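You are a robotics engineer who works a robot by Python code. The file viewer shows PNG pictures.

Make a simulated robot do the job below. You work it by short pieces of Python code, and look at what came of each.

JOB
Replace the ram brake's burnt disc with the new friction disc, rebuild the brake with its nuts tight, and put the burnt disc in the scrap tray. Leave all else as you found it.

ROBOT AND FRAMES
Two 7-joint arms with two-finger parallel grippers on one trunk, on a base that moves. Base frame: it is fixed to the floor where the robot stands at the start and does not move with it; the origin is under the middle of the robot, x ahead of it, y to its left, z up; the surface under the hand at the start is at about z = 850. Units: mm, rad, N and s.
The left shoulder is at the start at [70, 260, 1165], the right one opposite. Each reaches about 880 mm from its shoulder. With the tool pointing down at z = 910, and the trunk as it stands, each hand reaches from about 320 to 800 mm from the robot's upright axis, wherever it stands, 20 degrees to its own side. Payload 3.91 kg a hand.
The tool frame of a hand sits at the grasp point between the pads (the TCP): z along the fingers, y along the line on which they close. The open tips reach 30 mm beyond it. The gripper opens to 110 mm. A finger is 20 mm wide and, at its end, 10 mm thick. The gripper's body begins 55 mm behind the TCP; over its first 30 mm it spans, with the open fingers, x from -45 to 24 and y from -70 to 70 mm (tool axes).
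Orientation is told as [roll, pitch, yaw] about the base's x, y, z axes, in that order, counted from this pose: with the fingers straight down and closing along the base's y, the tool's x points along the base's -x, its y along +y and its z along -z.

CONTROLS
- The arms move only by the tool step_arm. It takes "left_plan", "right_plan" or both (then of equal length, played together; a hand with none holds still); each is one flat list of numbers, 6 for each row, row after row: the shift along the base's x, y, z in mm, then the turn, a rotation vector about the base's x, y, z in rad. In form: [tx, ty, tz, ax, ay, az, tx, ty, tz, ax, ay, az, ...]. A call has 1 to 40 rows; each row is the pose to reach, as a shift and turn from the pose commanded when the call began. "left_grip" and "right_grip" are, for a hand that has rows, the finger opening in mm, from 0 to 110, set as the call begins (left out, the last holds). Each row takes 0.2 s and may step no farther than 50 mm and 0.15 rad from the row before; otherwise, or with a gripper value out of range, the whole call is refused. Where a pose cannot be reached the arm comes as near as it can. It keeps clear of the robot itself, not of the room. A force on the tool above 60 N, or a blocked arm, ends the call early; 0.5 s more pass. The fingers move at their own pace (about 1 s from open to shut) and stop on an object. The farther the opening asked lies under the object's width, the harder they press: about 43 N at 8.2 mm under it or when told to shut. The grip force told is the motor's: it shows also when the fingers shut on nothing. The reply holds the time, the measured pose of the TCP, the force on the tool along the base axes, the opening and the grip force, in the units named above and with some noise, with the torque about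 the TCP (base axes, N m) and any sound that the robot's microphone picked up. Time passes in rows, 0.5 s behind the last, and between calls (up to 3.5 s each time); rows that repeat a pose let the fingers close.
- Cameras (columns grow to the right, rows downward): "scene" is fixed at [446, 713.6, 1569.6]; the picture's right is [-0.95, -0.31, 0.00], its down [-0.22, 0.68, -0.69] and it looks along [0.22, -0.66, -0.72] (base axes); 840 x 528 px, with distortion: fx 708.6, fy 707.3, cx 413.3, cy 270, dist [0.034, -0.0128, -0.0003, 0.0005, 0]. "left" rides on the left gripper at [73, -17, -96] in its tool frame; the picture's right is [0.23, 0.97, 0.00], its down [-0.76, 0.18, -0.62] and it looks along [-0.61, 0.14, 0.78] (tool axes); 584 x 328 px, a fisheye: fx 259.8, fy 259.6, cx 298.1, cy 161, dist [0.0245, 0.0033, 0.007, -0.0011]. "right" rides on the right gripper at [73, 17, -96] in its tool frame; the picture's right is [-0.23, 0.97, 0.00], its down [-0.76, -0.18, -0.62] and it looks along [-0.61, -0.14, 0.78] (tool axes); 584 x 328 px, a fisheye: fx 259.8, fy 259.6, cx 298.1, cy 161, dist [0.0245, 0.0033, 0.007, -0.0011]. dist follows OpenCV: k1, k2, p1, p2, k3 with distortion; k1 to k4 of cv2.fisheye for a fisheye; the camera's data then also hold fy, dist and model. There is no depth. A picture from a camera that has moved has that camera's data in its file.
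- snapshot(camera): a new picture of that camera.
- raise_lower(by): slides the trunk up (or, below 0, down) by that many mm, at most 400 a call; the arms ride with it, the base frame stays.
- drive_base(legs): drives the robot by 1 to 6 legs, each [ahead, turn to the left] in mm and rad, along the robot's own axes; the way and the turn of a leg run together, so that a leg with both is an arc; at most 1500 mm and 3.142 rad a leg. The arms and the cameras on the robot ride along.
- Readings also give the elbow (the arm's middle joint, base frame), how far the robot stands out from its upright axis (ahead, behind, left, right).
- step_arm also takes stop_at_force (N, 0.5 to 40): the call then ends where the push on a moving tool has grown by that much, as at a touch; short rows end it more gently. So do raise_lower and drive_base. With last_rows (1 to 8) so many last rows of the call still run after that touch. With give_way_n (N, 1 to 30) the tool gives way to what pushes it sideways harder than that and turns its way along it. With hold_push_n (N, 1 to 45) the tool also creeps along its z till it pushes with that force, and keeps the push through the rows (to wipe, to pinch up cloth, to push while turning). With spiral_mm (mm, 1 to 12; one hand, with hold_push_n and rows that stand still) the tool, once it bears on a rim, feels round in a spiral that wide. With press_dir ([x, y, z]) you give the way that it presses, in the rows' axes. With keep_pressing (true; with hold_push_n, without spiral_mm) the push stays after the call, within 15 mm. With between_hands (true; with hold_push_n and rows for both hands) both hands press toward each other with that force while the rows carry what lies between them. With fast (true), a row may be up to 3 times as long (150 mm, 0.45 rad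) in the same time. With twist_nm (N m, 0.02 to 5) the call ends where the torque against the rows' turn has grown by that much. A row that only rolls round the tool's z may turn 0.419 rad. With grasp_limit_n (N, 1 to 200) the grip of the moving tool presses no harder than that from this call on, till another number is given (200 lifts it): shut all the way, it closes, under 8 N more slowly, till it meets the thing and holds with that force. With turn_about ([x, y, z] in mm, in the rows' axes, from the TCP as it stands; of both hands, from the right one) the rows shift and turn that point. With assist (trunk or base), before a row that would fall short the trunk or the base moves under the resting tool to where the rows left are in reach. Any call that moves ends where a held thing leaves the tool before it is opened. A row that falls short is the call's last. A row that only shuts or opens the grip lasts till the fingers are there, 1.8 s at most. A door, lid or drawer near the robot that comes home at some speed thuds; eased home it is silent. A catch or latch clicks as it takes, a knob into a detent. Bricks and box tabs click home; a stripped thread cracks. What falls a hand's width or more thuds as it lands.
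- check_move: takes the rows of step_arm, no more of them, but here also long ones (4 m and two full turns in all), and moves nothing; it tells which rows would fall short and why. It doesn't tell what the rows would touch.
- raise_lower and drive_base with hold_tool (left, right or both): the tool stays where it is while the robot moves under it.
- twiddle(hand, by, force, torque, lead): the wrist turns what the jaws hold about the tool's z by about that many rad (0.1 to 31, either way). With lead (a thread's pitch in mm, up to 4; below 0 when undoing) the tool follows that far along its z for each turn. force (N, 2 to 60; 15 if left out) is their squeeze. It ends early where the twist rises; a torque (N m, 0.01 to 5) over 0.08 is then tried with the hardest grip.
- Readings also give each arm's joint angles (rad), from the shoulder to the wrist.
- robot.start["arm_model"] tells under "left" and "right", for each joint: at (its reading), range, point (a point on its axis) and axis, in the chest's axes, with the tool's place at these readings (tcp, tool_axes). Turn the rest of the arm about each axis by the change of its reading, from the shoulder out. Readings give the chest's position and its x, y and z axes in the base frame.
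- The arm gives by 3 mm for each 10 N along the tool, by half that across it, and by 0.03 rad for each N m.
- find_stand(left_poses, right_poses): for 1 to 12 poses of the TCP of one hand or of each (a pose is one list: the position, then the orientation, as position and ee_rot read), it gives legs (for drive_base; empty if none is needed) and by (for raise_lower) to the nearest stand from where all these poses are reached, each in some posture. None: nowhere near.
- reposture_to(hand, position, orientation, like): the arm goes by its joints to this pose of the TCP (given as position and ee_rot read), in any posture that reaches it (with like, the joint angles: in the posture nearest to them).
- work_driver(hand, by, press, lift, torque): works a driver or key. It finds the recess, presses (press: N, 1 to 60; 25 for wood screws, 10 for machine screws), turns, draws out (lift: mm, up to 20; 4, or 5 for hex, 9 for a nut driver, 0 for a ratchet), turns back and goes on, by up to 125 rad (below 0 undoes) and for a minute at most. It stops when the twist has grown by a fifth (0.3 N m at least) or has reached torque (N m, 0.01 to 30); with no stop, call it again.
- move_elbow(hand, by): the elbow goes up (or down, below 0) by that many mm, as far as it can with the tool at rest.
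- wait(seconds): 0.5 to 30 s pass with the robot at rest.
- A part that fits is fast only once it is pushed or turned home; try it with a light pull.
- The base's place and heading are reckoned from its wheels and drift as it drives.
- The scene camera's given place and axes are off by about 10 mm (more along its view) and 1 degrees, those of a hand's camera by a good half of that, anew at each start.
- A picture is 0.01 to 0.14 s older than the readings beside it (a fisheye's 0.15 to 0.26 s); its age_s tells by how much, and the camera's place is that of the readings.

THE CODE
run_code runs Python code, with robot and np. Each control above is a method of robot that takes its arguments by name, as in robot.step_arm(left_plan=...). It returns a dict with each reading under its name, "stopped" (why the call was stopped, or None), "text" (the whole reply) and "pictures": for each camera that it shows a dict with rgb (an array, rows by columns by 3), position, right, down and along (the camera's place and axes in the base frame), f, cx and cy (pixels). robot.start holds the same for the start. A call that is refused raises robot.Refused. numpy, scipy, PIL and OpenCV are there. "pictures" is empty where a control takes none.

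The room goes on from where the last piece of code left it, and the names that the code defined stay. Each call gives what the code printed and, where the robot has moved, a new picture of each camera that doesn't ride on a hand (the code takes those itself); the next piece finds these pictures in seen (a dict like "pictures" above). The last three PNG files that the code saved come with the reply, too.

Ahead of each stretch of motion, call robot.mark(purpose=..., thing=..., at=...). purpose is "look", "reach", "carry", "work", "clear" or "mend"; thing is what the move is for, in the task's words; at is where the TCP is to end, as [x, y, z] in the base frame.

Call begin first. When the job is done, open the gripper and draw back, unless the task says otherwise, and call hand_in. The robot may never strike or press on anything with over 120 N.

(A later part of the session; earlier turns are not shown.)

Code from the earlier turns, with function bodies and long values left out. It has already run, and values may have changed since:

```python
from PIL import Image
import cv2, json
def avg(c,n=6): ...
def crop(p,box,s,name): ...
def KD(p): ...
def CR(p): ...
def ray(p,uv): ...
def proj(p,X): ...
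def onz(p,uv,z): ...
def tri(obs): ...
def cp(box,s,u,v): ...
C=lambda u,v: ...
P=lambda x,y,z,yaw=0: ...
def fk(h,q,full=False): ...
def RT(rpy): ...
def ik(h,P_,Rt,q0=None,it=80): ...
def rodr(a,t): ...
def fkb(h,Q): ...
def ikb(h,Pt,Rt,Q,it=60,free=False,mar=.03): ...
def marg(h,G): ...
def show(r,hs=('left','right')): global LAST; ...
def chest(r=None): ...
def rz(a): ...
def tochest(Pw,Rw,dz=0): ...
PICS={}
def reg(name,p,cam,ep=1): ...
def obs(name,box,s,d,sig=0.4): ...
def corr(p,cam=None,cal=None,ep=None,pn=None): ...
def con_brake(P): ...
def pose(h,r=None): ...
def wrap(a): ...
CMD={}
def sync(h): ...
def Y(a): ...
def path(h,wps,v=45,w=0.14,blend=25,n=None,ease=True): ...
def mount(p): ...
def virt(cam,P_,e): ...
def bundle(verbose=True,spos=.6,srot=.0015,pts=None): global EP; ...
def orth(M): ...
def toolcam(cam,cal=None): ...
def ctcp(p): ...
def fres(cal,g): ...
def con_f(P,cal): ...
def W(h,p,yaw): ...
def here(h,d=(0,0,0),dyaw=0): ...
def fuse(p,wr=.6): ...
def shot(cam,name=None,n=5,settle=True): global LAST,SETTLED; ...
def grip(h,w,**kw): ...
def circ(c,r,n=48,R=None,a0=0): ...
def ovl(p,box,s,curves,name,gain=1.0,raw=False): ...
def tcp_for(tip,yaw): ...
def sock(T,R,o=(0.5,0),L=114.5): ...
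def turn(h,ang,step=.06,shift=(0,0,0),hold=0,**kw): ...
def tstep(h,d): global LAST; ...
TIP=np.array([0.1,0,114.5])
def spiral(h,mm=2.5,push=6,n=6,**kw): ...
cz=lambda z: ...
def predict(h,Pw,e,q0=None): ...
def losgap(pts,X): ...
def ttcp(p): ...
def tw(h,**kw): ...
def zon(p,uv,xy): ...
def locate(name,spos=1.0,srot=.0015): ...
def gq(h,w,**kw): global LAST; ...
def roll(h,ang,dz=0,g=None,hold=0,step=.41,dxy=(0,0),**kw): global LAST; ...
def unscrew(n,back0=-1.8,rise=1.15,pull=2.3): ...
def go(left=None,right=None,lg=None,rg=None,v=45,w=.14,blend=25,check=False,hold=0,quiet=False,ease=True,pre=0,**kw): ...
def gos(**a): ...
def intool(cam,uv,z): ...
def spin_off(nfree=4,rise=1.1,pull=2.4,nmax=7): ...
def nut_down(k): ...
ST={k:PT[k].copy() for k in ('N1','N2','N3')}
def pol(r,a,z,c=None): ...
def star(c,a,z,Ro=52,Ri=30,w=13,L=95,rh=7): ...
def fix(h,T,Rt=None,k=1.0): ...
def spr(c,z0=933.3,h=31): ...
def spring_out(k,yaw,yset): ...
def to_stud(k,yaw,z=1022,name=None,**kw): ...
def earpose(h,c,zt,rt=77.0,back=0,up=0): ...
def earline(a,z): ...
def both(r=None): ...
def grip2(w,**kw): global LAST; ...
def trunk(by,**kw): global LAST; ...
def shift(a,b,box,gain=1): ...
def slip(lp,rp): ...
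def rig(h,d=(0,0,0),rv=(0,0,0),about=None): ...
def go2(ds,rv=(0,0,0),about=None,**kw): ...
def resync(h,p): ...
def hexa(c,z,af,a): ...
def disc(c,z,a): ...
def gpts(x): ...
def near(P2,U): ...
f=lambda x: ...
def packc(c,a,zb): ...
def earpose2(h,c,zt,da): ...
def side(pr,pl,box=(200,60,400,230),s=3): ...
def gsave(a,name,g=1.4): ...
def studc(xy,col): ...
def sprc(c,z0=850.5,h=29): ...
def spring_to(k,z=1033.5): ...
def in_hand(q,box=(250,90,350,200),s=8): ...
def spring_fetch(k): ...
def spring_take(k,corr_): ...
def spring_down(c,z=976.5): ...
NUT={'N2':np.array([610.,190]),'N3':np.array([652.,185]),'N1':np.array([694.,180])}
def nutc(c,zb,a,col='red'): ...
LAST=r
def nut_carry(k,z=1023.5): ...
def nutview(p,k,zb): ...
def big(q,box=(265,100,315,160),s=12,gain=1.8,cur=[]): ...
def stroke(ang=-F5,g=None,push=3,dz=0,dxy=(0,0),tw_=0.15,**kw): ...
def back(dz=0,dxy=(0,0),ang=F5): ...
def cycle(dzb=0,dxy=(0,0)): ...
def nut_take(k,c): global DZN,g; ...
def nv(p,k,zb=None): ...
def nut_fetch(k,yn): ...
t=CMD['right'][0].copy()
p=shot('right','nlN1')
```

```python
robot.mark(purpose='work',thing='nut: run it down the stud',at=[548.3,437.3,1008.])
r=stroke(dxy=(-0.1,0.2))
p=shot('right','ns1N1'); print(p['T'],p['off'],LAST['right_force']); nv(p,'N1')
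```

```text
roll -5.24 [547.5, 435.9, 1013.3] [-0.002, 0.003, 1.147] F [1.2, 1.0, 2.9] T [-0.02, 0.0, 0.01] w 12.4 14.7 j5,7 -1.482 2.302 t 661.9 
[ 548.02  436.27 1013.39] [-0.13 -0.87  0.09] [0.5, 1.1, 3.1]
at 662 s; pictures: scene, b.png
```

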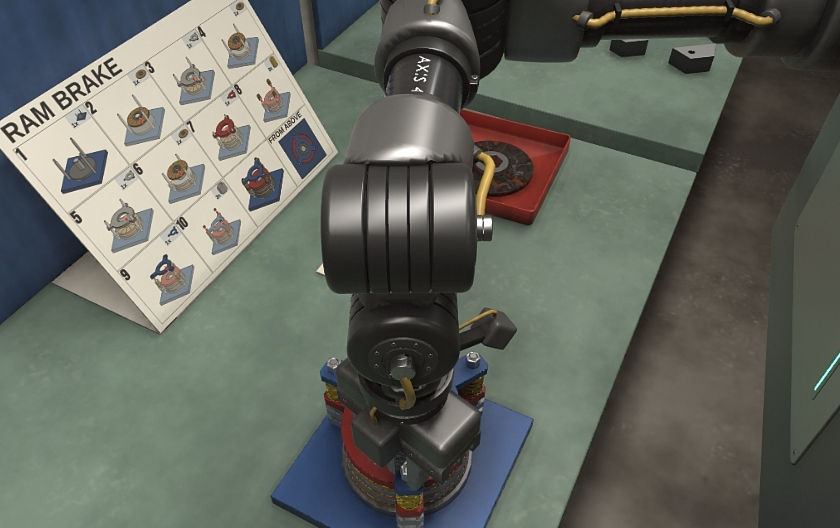

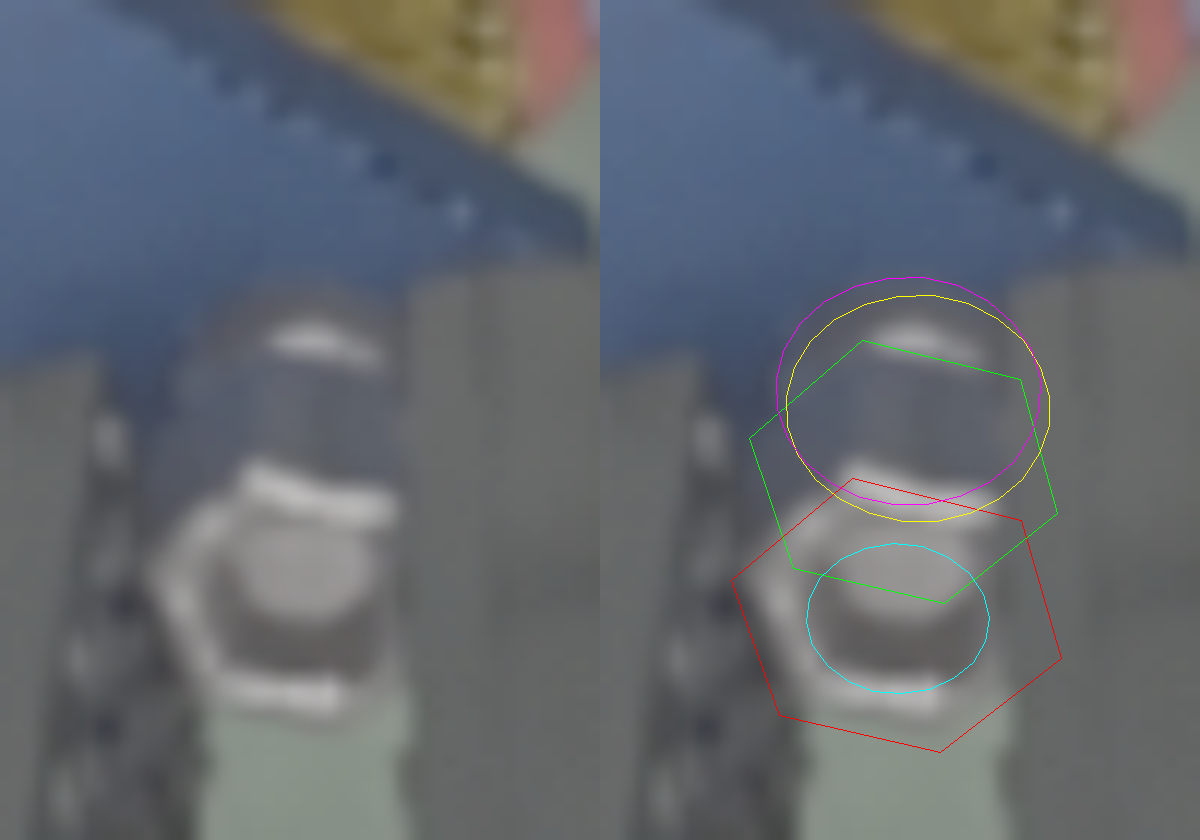

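```python
r=cycle(0.7,(0.1,0.3))
if not r['stopped']: r=cycle(0.1)
p=shot('right','ns3N1'); print(p['T'],p['off'],LAST['right_force']); nv(p,'N1')
```

```text
roll 5.24 [548.6, 437.6, 1014.4] [-0.001, -0.002, 0.108] F [-0.3, -0.4, -0.3] T [0.01, 0.01, 0.02] w 21.3 0.1 j5,7 -0.871 -2.761 t 666.0 
  roll -5.24 [548.6, 437.6, 1012.7] [-0.001, 0.002, 1.149] F [-2.8, -1.9, 0.0] T [-0.08, 0.0, -0.01] w 12.6 11.9 j5,7 -1.227 2.367 t 670.1 
  roll 5.24 [548.2, 436.9, 1013.0] [0.004, -0.003, 0.111] F [0.1, -0.4, 0.6] T [0.0, 0.02, 0.01] w 21.8 0.0 j5,7 -0.876 -2.768 t 673.6 
  roll -5.24 [548.3, 437.1, 1012.6] [-0.002, 0.001, 1.152] F [-2.4, -0.3, 1.7] T [-0.01, 0.04, -0.03] w 12.6 14.3 j5,7 -1.244 2.351 t 677.7 
[ 548.56  437.47 1012.01] [ 0.31  0.03 -0.01] [-1.2, -1.3, 1.1]
at 678 s; pictures: scene, b.png
```

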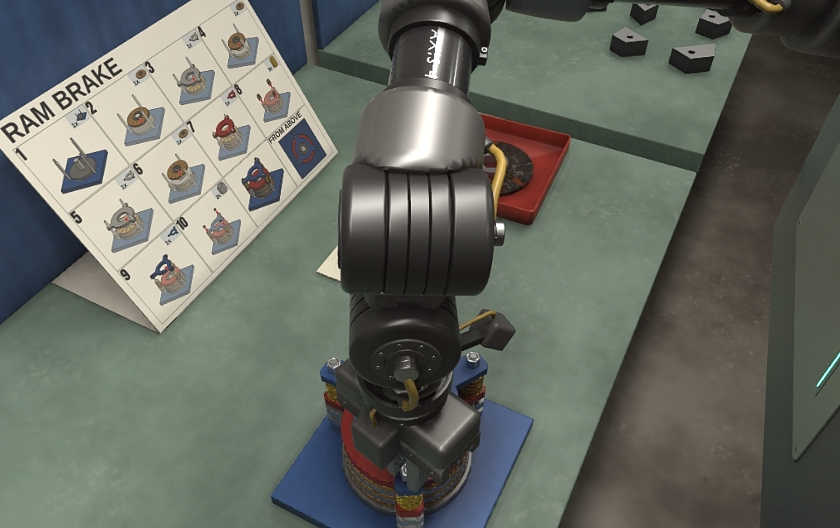

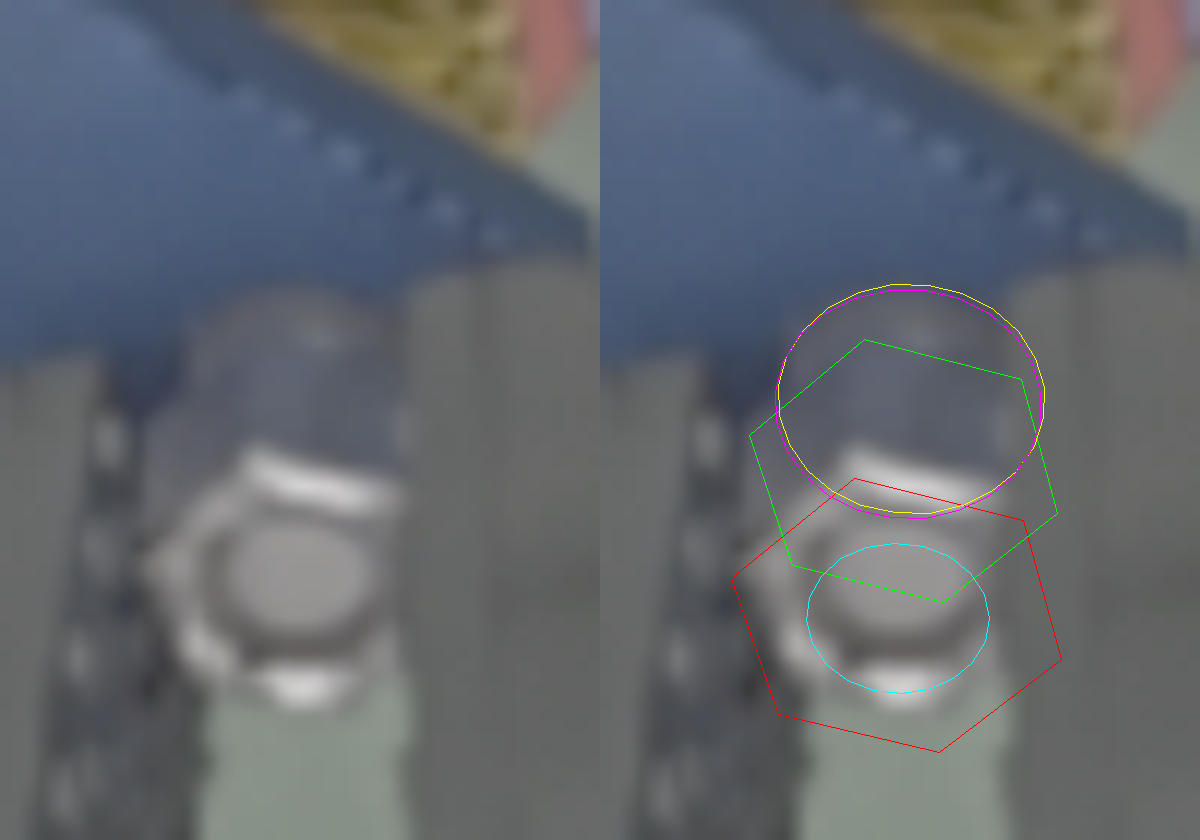

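```python
for i in range(4):
    r=cycle(0.0,(-0.2,-0.1) if i==0 else (0,0))
    if r['stopped']: break
    if r['right_grip_width']>13.3: print('cammed'); break
p=shot('right','ns6N1'); print(p['T'],p['off'],LAST['right_force'],LAST['right_ft_torque'],CMD['right']); nv(p,'N1',974.8)
```

```text
roll 5.24 [548.1, 437.1, 1010.8] [0.001, -0.004, 0.105] F [-0.6, -0.1, 0.2] T [0.01, 0.01, -0.01] w 21.5 0.1 j5,7 -0.876 -2.761 t 681.7 
  roll -5.24 [548.5, 435.2, 1012.2] [-0.001, 0.002, 1.154] F [2.8, 0.4, 0.6] T [-0.01, 0.02, 0.0] w 12.6 12.3 j5,7 -1.236 2.358 t 685.9 
  roll 5.24 [547.3, 436.9, 1011.8] [0.005, -0.003, 0.112] F [0.0, -0.4, -0.3] T [0.03, -0.03, 0.01] w 21.5 0.0 j5,7 -0.881 -2.77 t 689.4 
  roll -5.24 [547.8, 437.6, 1010.9] [0.002, -0.002, 1.152] F [-0.3, 2.4, 0.4] T [0.03, 0.08, 0.0] w 12.4 14.0 j5,7 -1.232 2.363 t 693.6 
  roll 5.24 [547.5, 437.4, 1011.6] [0.004, -0.003, 0.112] F [0.0, -0.4, -0.4] T [0.02, -0.01, 0.01] w 21.4 0.0 j5,7 -0.878 -2.772 t 697.1 
STOP stopped in row 14 (right hand): the torque grew by the amount asked; the commanded pose is now the measured one
  roll -5.24 [548.1, 438.5, 1009.5] [-0.001, 0.002, 1.305] F [1.7, 0.4, 0.0] T [0.01, -0.03, 0.02] w 13.7 9.8 j5,7 -1.216 2.208 t 701.5 
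[ 548.25  437.79 1009.64] [0.19 0.45 0.14] [2.2, 1.0, 0.0] [0.02, -0.01, 0.01] [array([ 548.06,  437.34, 1009.5 ]), array([ 0.  ,  0.  , -4.98])]
at 702 s; pictures: scene, b.png
```

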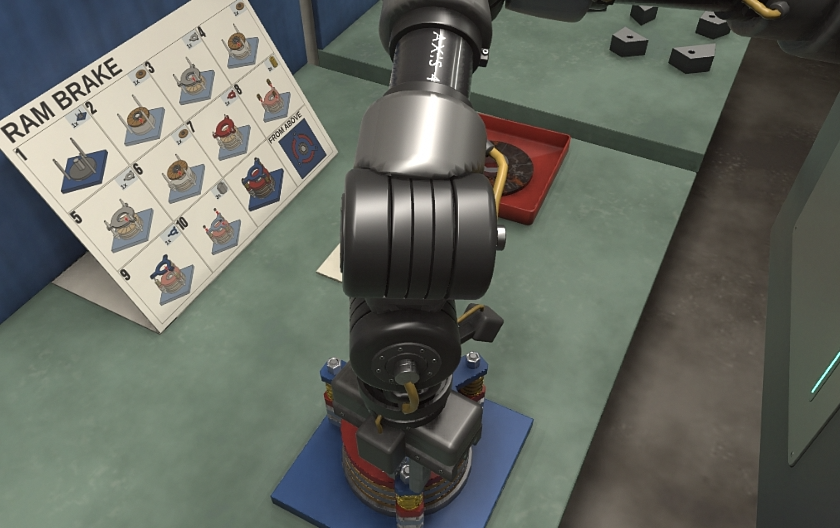

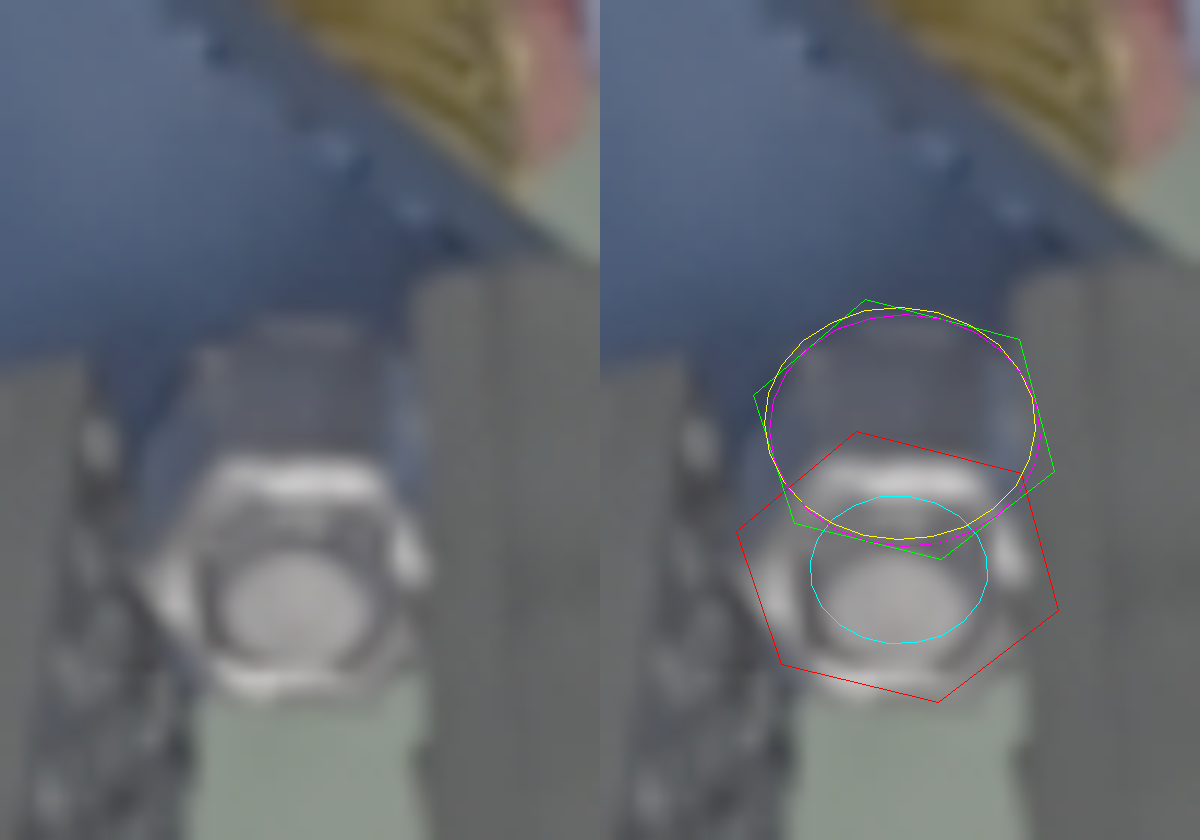

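```python
resync('right',p)
robot.mark(purpose='clear',thing='nut',at=[600,140,1070])
gq('right',24)
q=shot('left',settle=False); resync('left',q)
robot.mark(purpose='reach',thing='socket wrench',at=[858.5,648.3,969])
p0=CMD['right'][0]*[1,1,0]; y=CMD['right'][1][2]
Rw=[(p0+[0,0,1050],Y(y)),(np.array([600,140,1070.]),np.array([0,-0.45,-4.62]))]
Lw=[(np.array([858.5,648.3,1050]),Y(-1.733)),(np.array([858.5,648.3,1015]),Y(-1.733))]
gos(left=Lw,right=Rw,v=40,blend=14,lg=45)
pl_=shot('left','wr1'); print(pl_['T'],pl_['off'])
p=shot('right','pk1'); print(p['T'],p['off'])
crop(pl_,(0,0,584,328),2,'a.png'); crop(p,(0,0,584,328),2,'b.png')
print([ (k,v[0].get('cam'),v[0].get('T')) for k,v in PICS.items() if v[0].get('cam')=='left' and v[0].get('T') is not None and v[0]['T'][0]>800])
```

```text
grip 23.4 0.1 F [-0.1, 0.2, -0.4] T [0.03, -0.02, 0.0]  t 702.5
11 rows: every row is in reach
left [858.6, 647.5, 1014.3] [0.001, 0.0, -1.732] F [0.1, 0.1, -0.4] T [-0.02, -0.01, -0.03] w 45.0 0.0 q [1.696, 0.297, -2.176, 0.796, -1.229, 0.476, 0.436]
right [601.4, 139.9, 1070.7] [-0.003, -0.454, 1.668] F [0.0, -0.2, -0.5] T [0.0, 0.01, -0.02] w 23.4 0.0 q [1.778, 0.84, -1.838, 2.115, -0.986, 0.244, 1.18]
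  meas-cmd [ 0.1 -0.8 -0.7] [1. 0. 1.]
  meas-cmd [ 1.4 -0.1  0.7] [-3. -4.  5.]
[ 859.44  647.53 1014.77] [ 0.94 -0.77 -0.23]
[ 601.47  139.96 1070.18] [ 1.47 -0.04  0.18]
[('l2', 'left', array([ 815.32,  675.06, 1109.38])), ('l3', 'left', array([ 860.19,  649.95, 1038.09])), ('l4', 'left', array([859.2 , 647.53, 969.81])), ('l5', 'left', array([ 859.42,  648.71, 1028.41])), ('l27', 'left', array([ 856.22,  646.69, 1011.73])), ('wr1', 'left', array([ 859.44,  647.53, 1014.77]))]
at 706 s; pictures: scene, a.png, b.png
```

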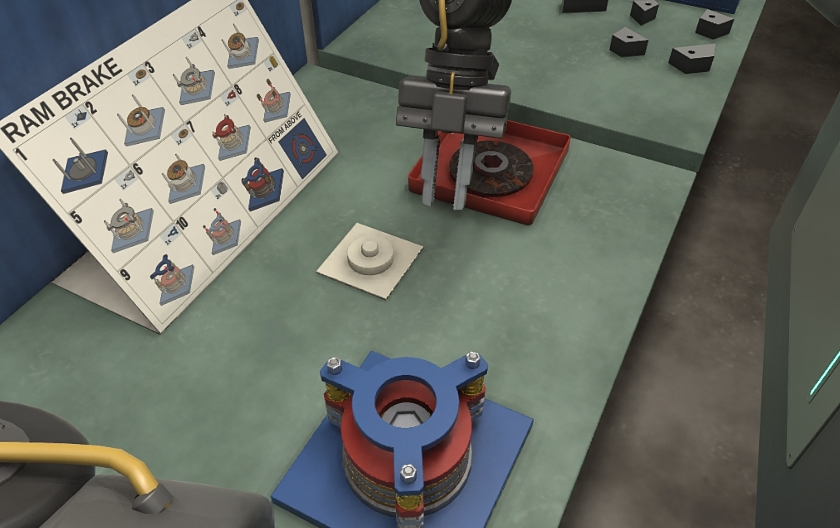

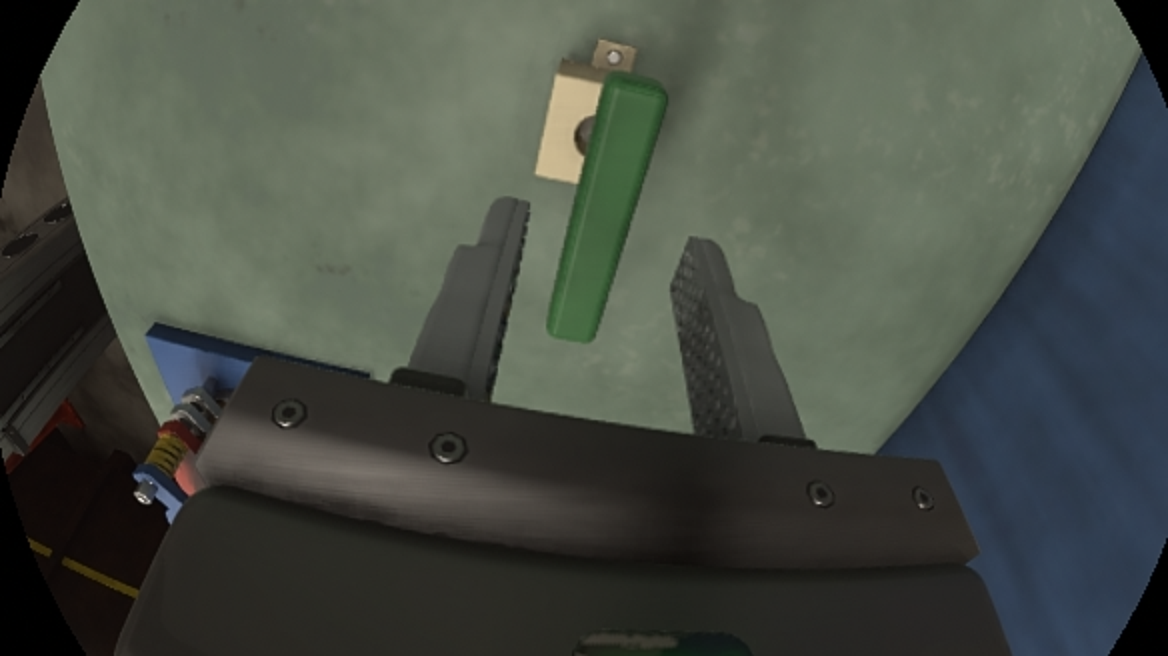

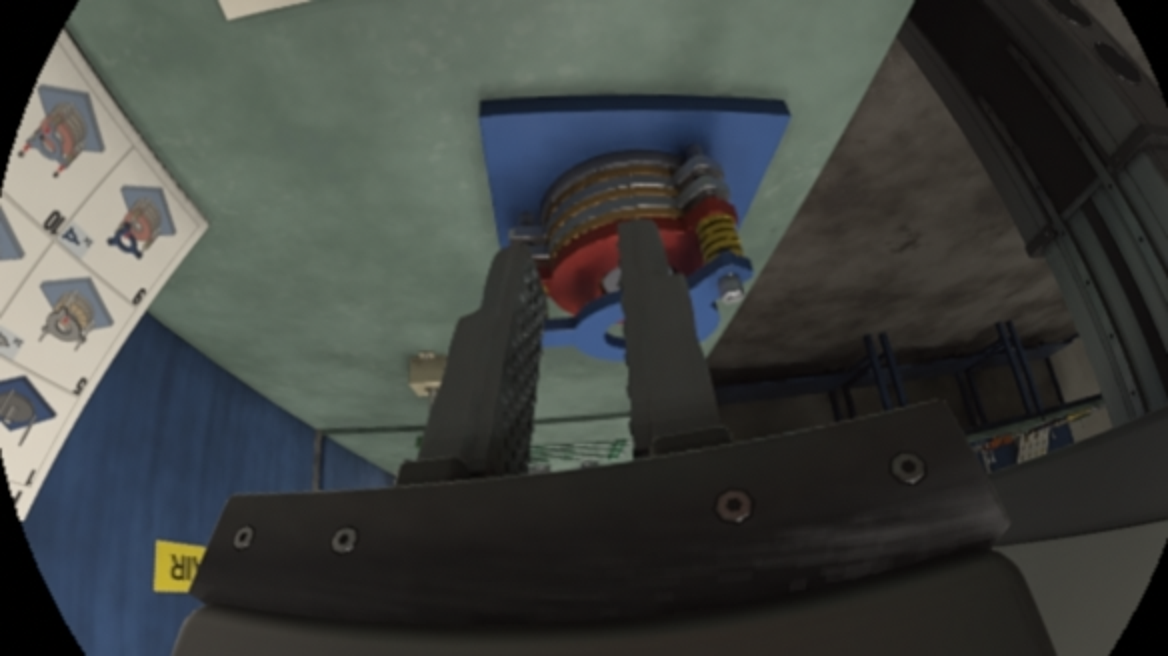

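```python
def topview(q,c,z,half=60,s=6,gain=1.2):
    n=int(2*half*s); u=(np.arange(n)+.5)/s-half
    X,Yy=np.meshgrid(u,u); P=np.stack([c[0]-Yy,c[1]-X,np.full_like(X,z)],-1).reshape(-1,3)
    uv=proj(corr(q),P).reshape(n,n,2).astype(np.float32)
    im=cv2.remap(np.clip(255*(q['rgb']/255.)**(1/gain),0,255).astype(np.uint8),uv[...,0],uv[...,1],cv2.INTER_CUBIC)
    cv2.line(im,(n//2,0),(n//2,n),(255,0,0),1); cv2.line(im,(0,n//2),(n,n//2),(255,0,0),1); return im
import cv2
Image.fromarray(np.hstack([topview(PICS[k][0],(858.5,648.3),975,60,4) for k in ('l3','l4','wr1')])).save('a.png')
s=shot('scene','nutsS',n=10)
Image.fromarray(np.hstack([topview(s,ST[k],986.5,14,14) for k in ('N1','N2','N3')])).save('b.png')
Image.fromarray(np.hstack([topview(PICS[n][0],ST[k],986.5,14,14,1.6) for n,k in (('ns6N1','N1'),('ns6','N2'),('ns6N3','N3'))])).save('c.png')
```

```text
at 706 s; pictures: a.png, b.png, c.png
```

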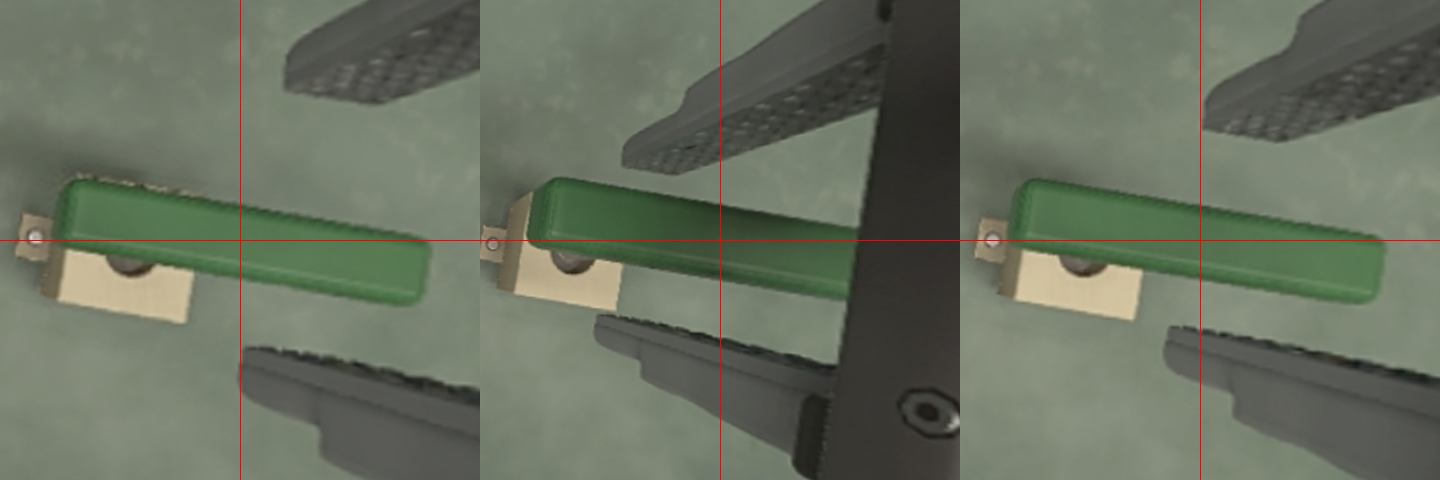

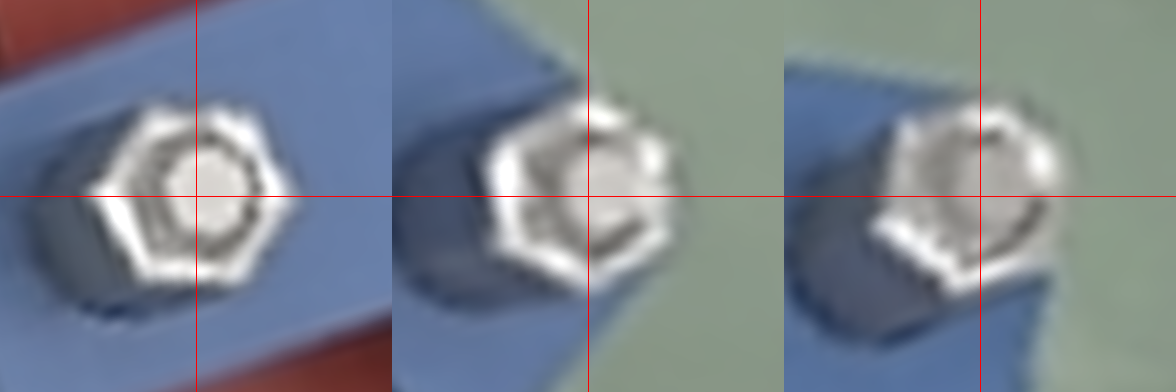

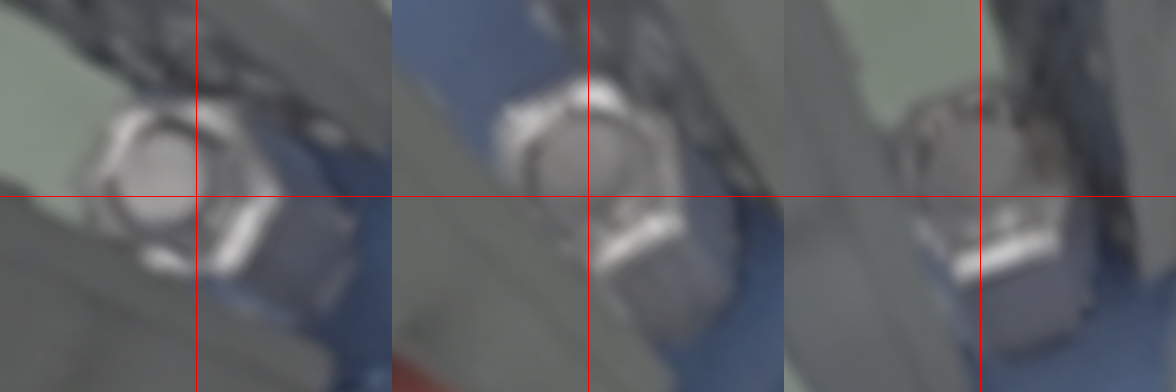

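```python
r=go(left=[(np.array([858.2,648.8,969.]),Y(-1.733))],right=[here('right')],rg=96,v=10,stop_at_force=8)
gq('left',0,grasp_limit_n=200)
g=shot('left','wr2'); print(g['T'],g['off'],g['w'],LAST['left_finger_force'],LAST['left_force'])
Image.fromarray(np.hstack([topview(PICS[k][0],PICS[k][0]['T'],PICS[k][0]['T'][2]+6,60,4) for k in ('l5','l27','wr2')])).save('a.png')
```

```text
left [858.2, 649.8, 968.6] [0.001, 0.002, -1.732] F [0.0, 0.5, -0.1] T [0.04, 0.0, -0.03] w 45.0 0.1 q [1.611, 0.293, -2.171, 0.761, -1.166, 0.442, 0.44]
right [601.0, 140.5, 1069.8] [-0.003, -0.452, 1.668] F [-0.3, -0.1, 0.6] T [-0.02, -0.01, -0.04] w 96.1 0.0 q [1.777, 0.838, -1.84, 2.115, -0.986, 0.243, 1.18]
  meas-cmd [ 0.   1.  -0.4] [1. 2. 1.]
  meas-cmd [ 1.   0.5 -0.2] [-3. -2.  5.]
  grip 17.1 42.7 F [-0.2, 0.6, 0.3] T [0.01, 0.03, -0.02]  t 708.9
[857.49 649.33 968.7 ] [-0.71  0.53 -0.3 ] 17.1 43.1 [-0.1, 0.2, 0.0]
at 709 s; pictures: scene, a.png
```

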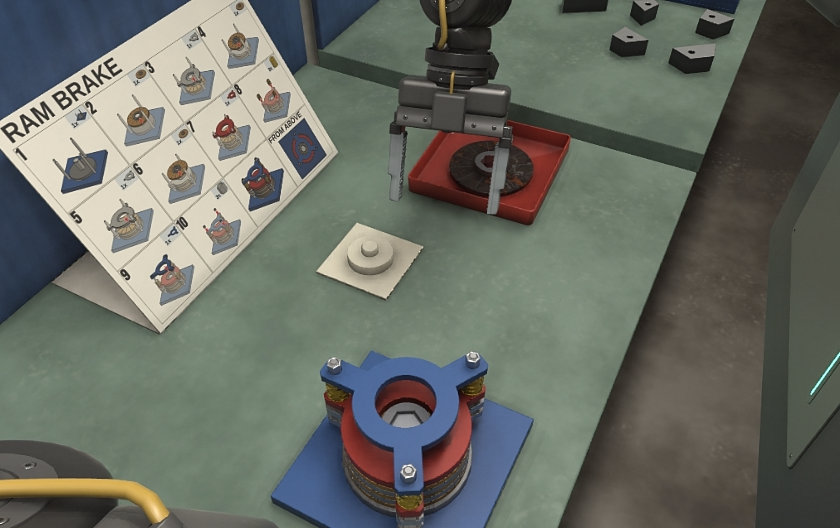

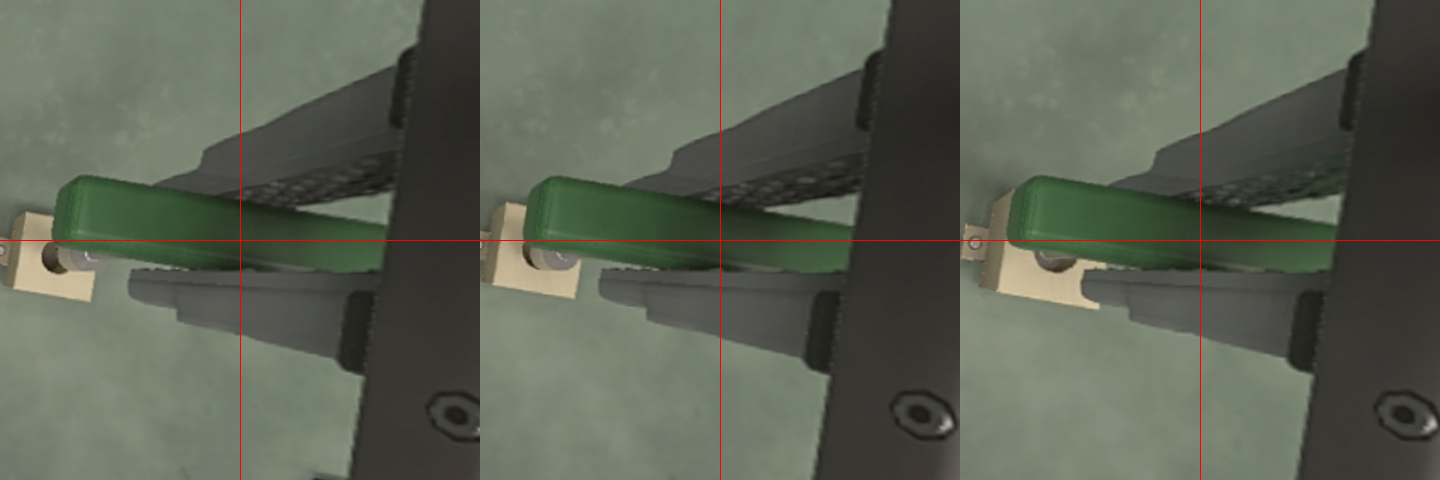

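```python
WY={'N1':np.radians(30.8-30-120),'N2':np.radians(60-30-180),'N3':np.radians(46.5-30-180)}; print(WY)
robot.mark(purpose='carry',thing='socket wrench onto the first nut',at=[548.3,437.3,1090])
p0=CMD['left'][0]*[1,1,0]; t=np.r_[ST['N1'][:2],0]
gos(left=[(p0+[0,0,1030],Y(-1.733)),(p0*.6+t*.4+[0,0,1120],Y(-1.87)),(t+[0,0,1122],Y(WY['N1'])),(t+[0,0,1107],Y(WY['N1']))],v=40,blend=14)
def wview(k,name):
    pl_=shot('left',name); p=shot('right',name+'r'); print(pl_['T'],pl_['off'],LAST['left_force'])
    T,Rt=pl_['T'],pl_['Rt']; tip=T+Rt@TIP
    cur=[(circ(tip,9,32),'cyan'),(circ(tip+[0,0,25],9,32),'cyan'),(hexa(ST[k],986.5,13,WY[k]+np.pi/6),'red'),(hexa(ST[k],975.3,13,WY[k]+np.pi/6),'red'),(circ(np.r_[tip[:2],975.3],9,32),'magenta')]
    ims=[]
    for q in (pl_,p):
        u=proj(corr(q),np.r_[ST[k][:2],990]).round().astype(int); b=(u[0]-22,u[1]-24,u[0]+22,u[1]+24)
        ims.append(np.vstack([np.array(ovl(q,b,11,[],None,gain=1.5)),np.array(ovl(q,b,11,cur,None,gain=1.5))]))
    Image.fromarray(np.hstack(ims)).save('a.png'); print('tip',tip,tip[:2]-ST[k][:2]); return pl_,p
pl_,p=wview('N1','w1a')
```

```text
{'N1': np.float64(-2.080432468377241), 'N2': np.float64(-2.6179938779914944), 'N3': np.float64(-2.853613327010729)}
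14 rows: every row is in reach
left [548.0, 436.2, 1105.7] [-0.004, -0.004, -2.079] F [0.0, 0.1, -1.4] T [0.0, -0.03, 0.02] w 17.1 42.9 q [2.011, 0.209, -1.85, 2.269, -1.154, 0.218, 1.588]
  meas-cmd [-0.26 -1.14 -1.3 ] [-4. -4.  1.]
[ 547.71  436.33 1105.56] [-0.55 -1.   -1.44] [0.3, -0.2, -1.4]
tip [547.26 436.38 991.06] [-1.   -0.96]
at 713 s; pictures: scene, a.png
```

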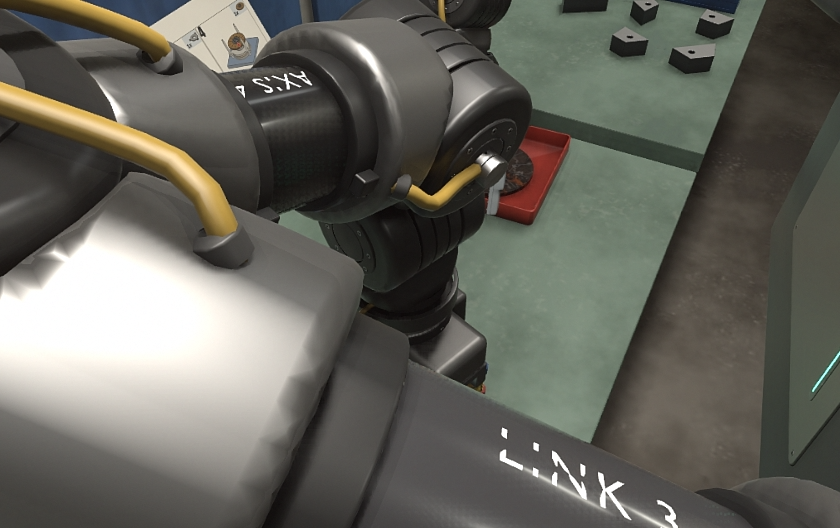

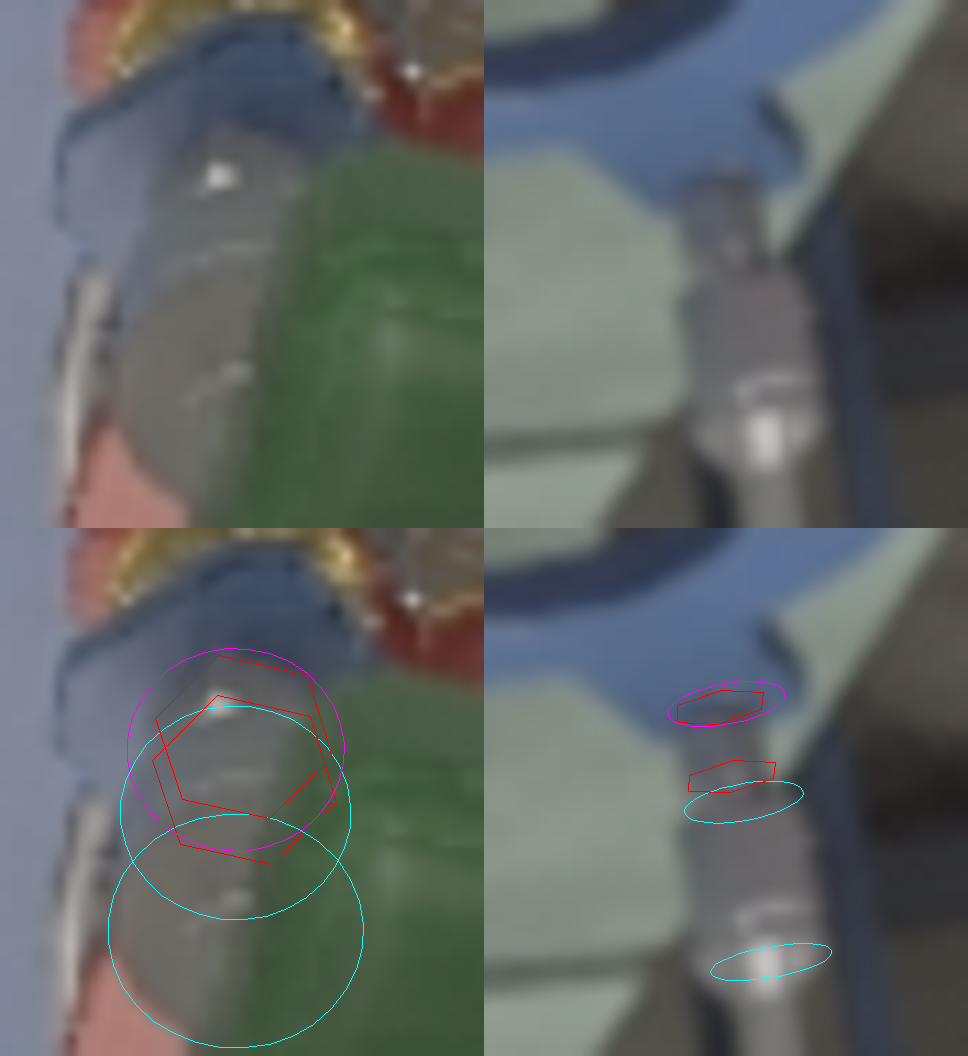

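```python
def wdown(k,c,z=1089.5):
    t=CMD['left'][0].copy(); t[:2]+=c; y=CMD['left'][1][2]
    r=go(left=[(np.r_[t[:2],1104.5],Y(y)),(np.r_[t[:2],z],Y(y))],v=2.2,blend=0.5,stop_at_force=5,ease=False); print(CMD['left']); return r
r=wdown('N1',[1.0,0.6])
pl_,p=wview('N1','w1b')
```

```text
STOPPED: stopped in row 4 (left hand): the force on the tool changed by as much as was asked; the commanded pose now lies on the row's line, as far along as the tool got
left [549.2, 438.4, 1100.4] [-0.005, -0.002, -2.079] F [-0.1, 0.6, -0.6] T [0.0, 0.0, 0.0] w 17.1 43.0 q [1.998, 0.213, -1.859, 2.265, -1.155, 0.206, 1.578]
[array([ 549.26,  437.94, 1100.4 ]), array([ 0.  ,  0.  , -2.08])]
[ 549.75  438.01 1100.39] [ 0.49  0.07 -0.01] [-0.5, -0.2, 0.9]
tip [549.27 438.05 985.89] [1.01 0.71]
at 715 s; pictures: scene, a.png
```

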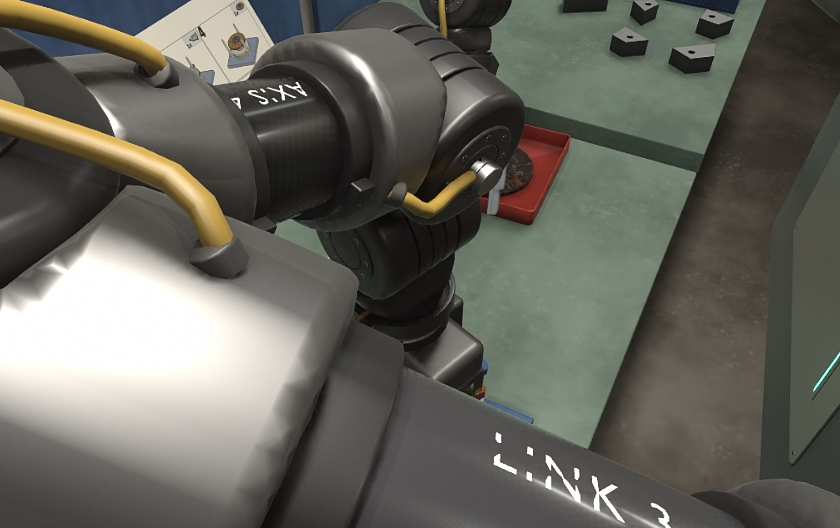

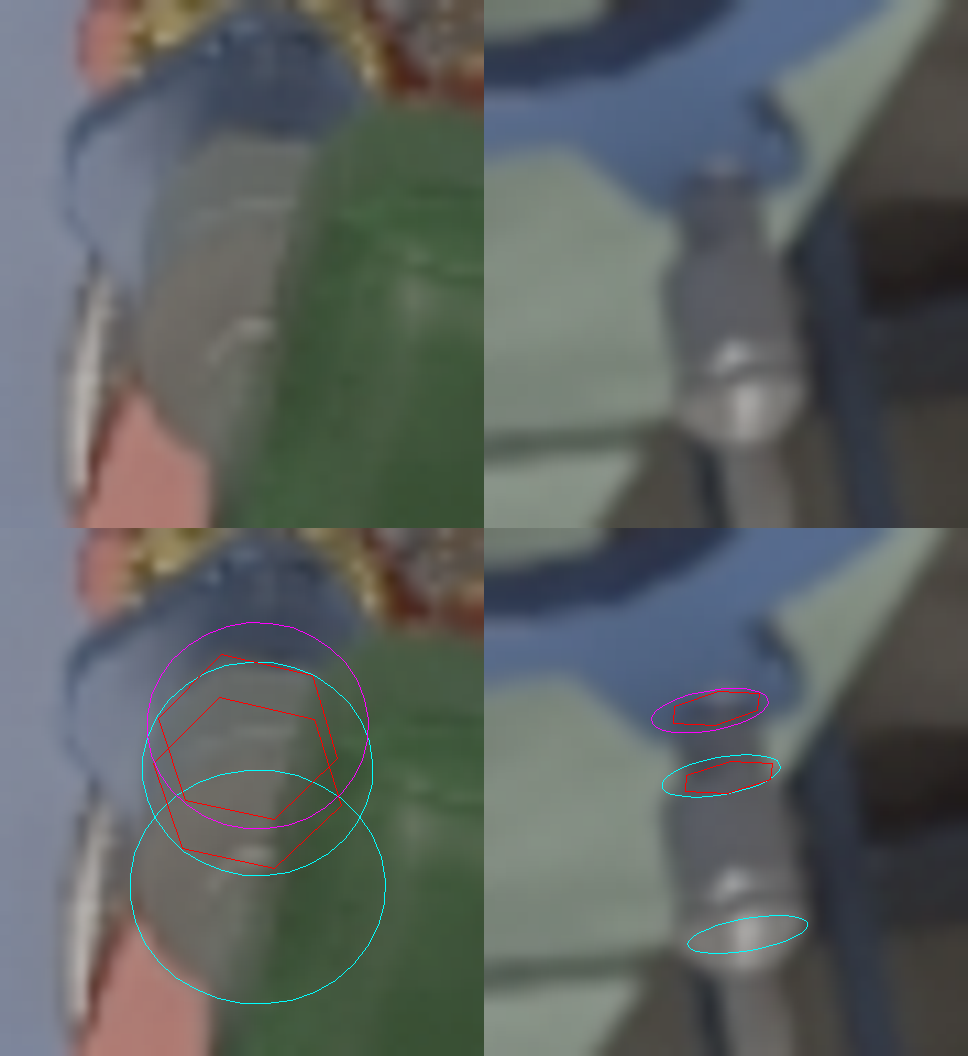

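```python
robot.mark(purpose='work',thing='nut: tighten with the socket wrench',at=[548.3,437.3,1090])
r=turn('left',-0.06,step=.02,shift=(-1.0,-0.7,0),hold=5,hold_push_n=5,twist_nm=0.4); print(CMD['left'])
```

```text
left [549.1, 436.8, 1090.7] [-0.008, 0.002, -2.139] F [-0.6, -0.3, -1.4] T [0.01, 0.04, 0.03] w 17.1 43.4 q [1.976, 0.201, -1.871, 2.264, -1.157, 0.18, 1.522]
left joints allow a turn about the tool's z of: [4.538, -1.396]
[array([ 548.26,  437.24, 1090.7 ]), array([ 0.  ,  0.  , -2.14])]
at 717 s; pictures: scene
```

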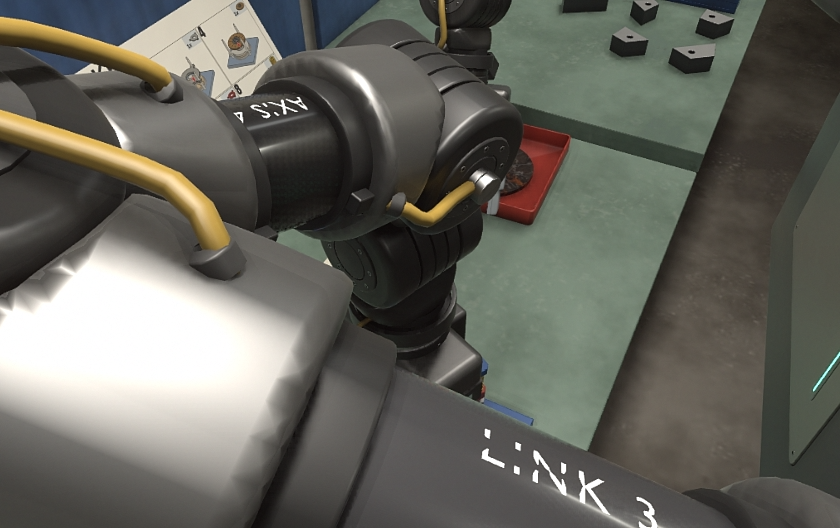

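```python
def wturn(a,tw_=0.9,step=.04):
    r=turn('left',a,step=step,hold=1,twist_nm=tw_); print('  yaw cmd %.3f'%CMD['left'][1][2]); return r
r=wturn(-0.34,0.85)
```

```text
left [548.9, 437.0, 1091.1] [-0.004, 0.001, -2.463] F [-1.7, 0.5, -0.2] T [-0.05, 0.0, 0.68] w 17.1 42.8 q [1.972, 0.202, -1.864, 2.267, -1.164, 0.175, 1.197]
left joints allow a turn about the tool's z of: [4.189, -1.745]
  yaw cmd -2.480
at 721 s; pictures: scene
```

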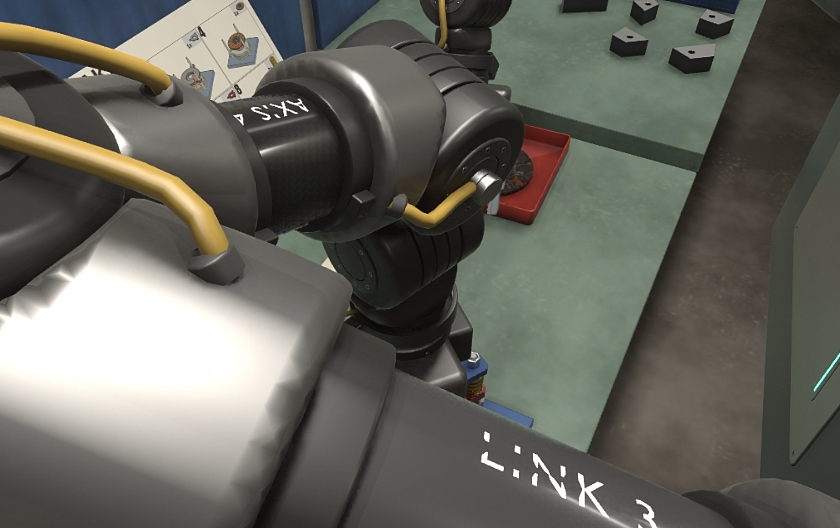

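```python
r=wturn(-0.20,0.5,step=.03)
```

```text
STOPPED: stopped in row 8 (left hand): the torque grew by the amount asked; the commanded pose is now the measured one
left [548.9, 437.1, 1091.0] [-0.001, 0.002, -2.642] F [-0.2, 1.2, 1.1] T [-0.01, 0.0, 0.48] w 17.3 42.3 q [1.97, 0.204, -1.861, 2.269, -1.168, 0.173, 1.025]
left joints allow a turn about the tool's z of: [4.014, -1.92]
  yaw cmd -2.642
at 723 s; pictures: scene
```

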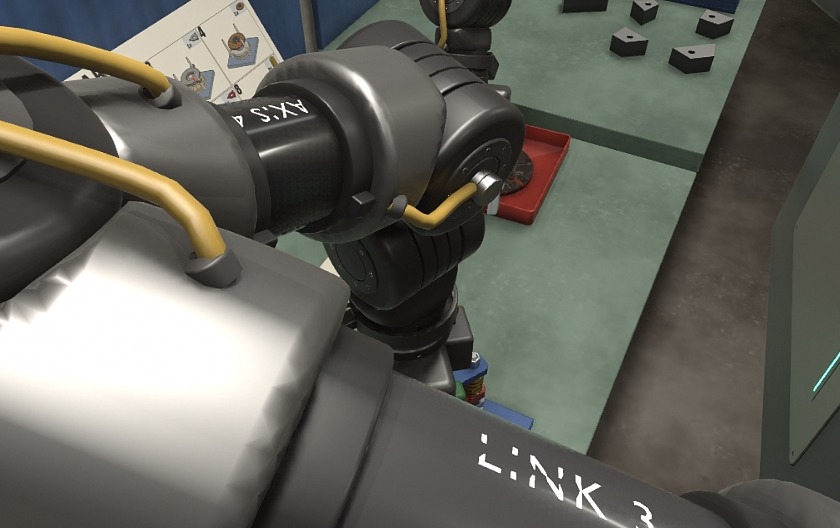

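```python
r=turn('left',-0.06,step=.03,hold=2); print(CMD['left'])
```

```text
left [549.1, 437.3, 1091.0] [0.0, 0.002, -2.67] F [-0.6, 0.3, -2.5] T [0.01, -0.01, 1.32] w 17.8 43.1 q [1.969, 0.204, -1.859, 2.269, -1.169, 0.173, 0.993]
left joints allow a turn about the tool's z of: [3.84, -1.92]
[array([ 548.26,  437.24, 1091.  ]), array([ 0. ,  0. , -2.7])]
at 724 s; pictures: scene
```

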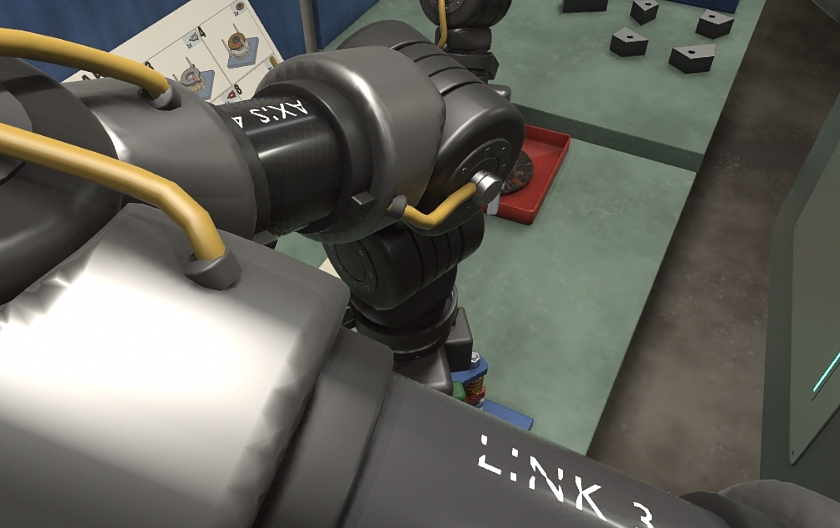

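```python
def wnext(k,name):
    p0=CMD['left'][0]*[1,1,0]; y=CMD['left'][1][2]+0.13; z=CMD['left'][0][2]
    robot.mark(purpose='carry',thing='socket wrench onto the next nut',at=[float(ST[k][0]),float(ST[k][1]),1090.])
    r=go(left=[(p0+[0,0,z],Y(y)),(p0+[0,0,1108],Y(y))],v=7,w=.07,blend=0.5,ease=False,stop_at_force=10); 
    if r['stopped']: return None
    t=np.r_[ST[k][:2],0]
    gos(left=[(p0+[0,0,1118],Y(y)),(t+[0,0,1118],Y(WY[k])),(t+[0,0,1106.5],Y(WY[k]))],v=30,blend=8)
    return wview(k,name)
o=wnext('N2','w2a')
```

```text
left [547.0, 435.1, 1108.0] [-0.002, 0.005, -2.577] F [-0.8, 0.1, -1.1] T [-0.03, 0.02, 0.02] w 17.1 42.9 q [2.0, 0.209, -1.829, 2.271, -1.18, 0.218, 1.096]
  meas-cmd [-1.26 -2.14  0.  ] [-2.  5. -5.]
7 rows: every row is in reach
left [525.2, 299.8, 1105.8] [-0.001, 0.002, -2.619] F [0.3, 0.1, -0.9] T [0.01, -0.01, 0.01] w 17.0 42.7 q [1.99, -0.147, -1.765, 1.974, -1.175, 0.281, 1.141]
  meas-cmd [ 0.54 -1.   -0.7 ] [-1.  2. -1.]
[ 525.09  299.96 1106.51] [ 0.43 -0.84  0.01] [1.0, 0.2, -1.4]
tip [525.32 300.29 992.01] [ 0.67 -0.51]
at 728 s; pictures: scene, a.png
```

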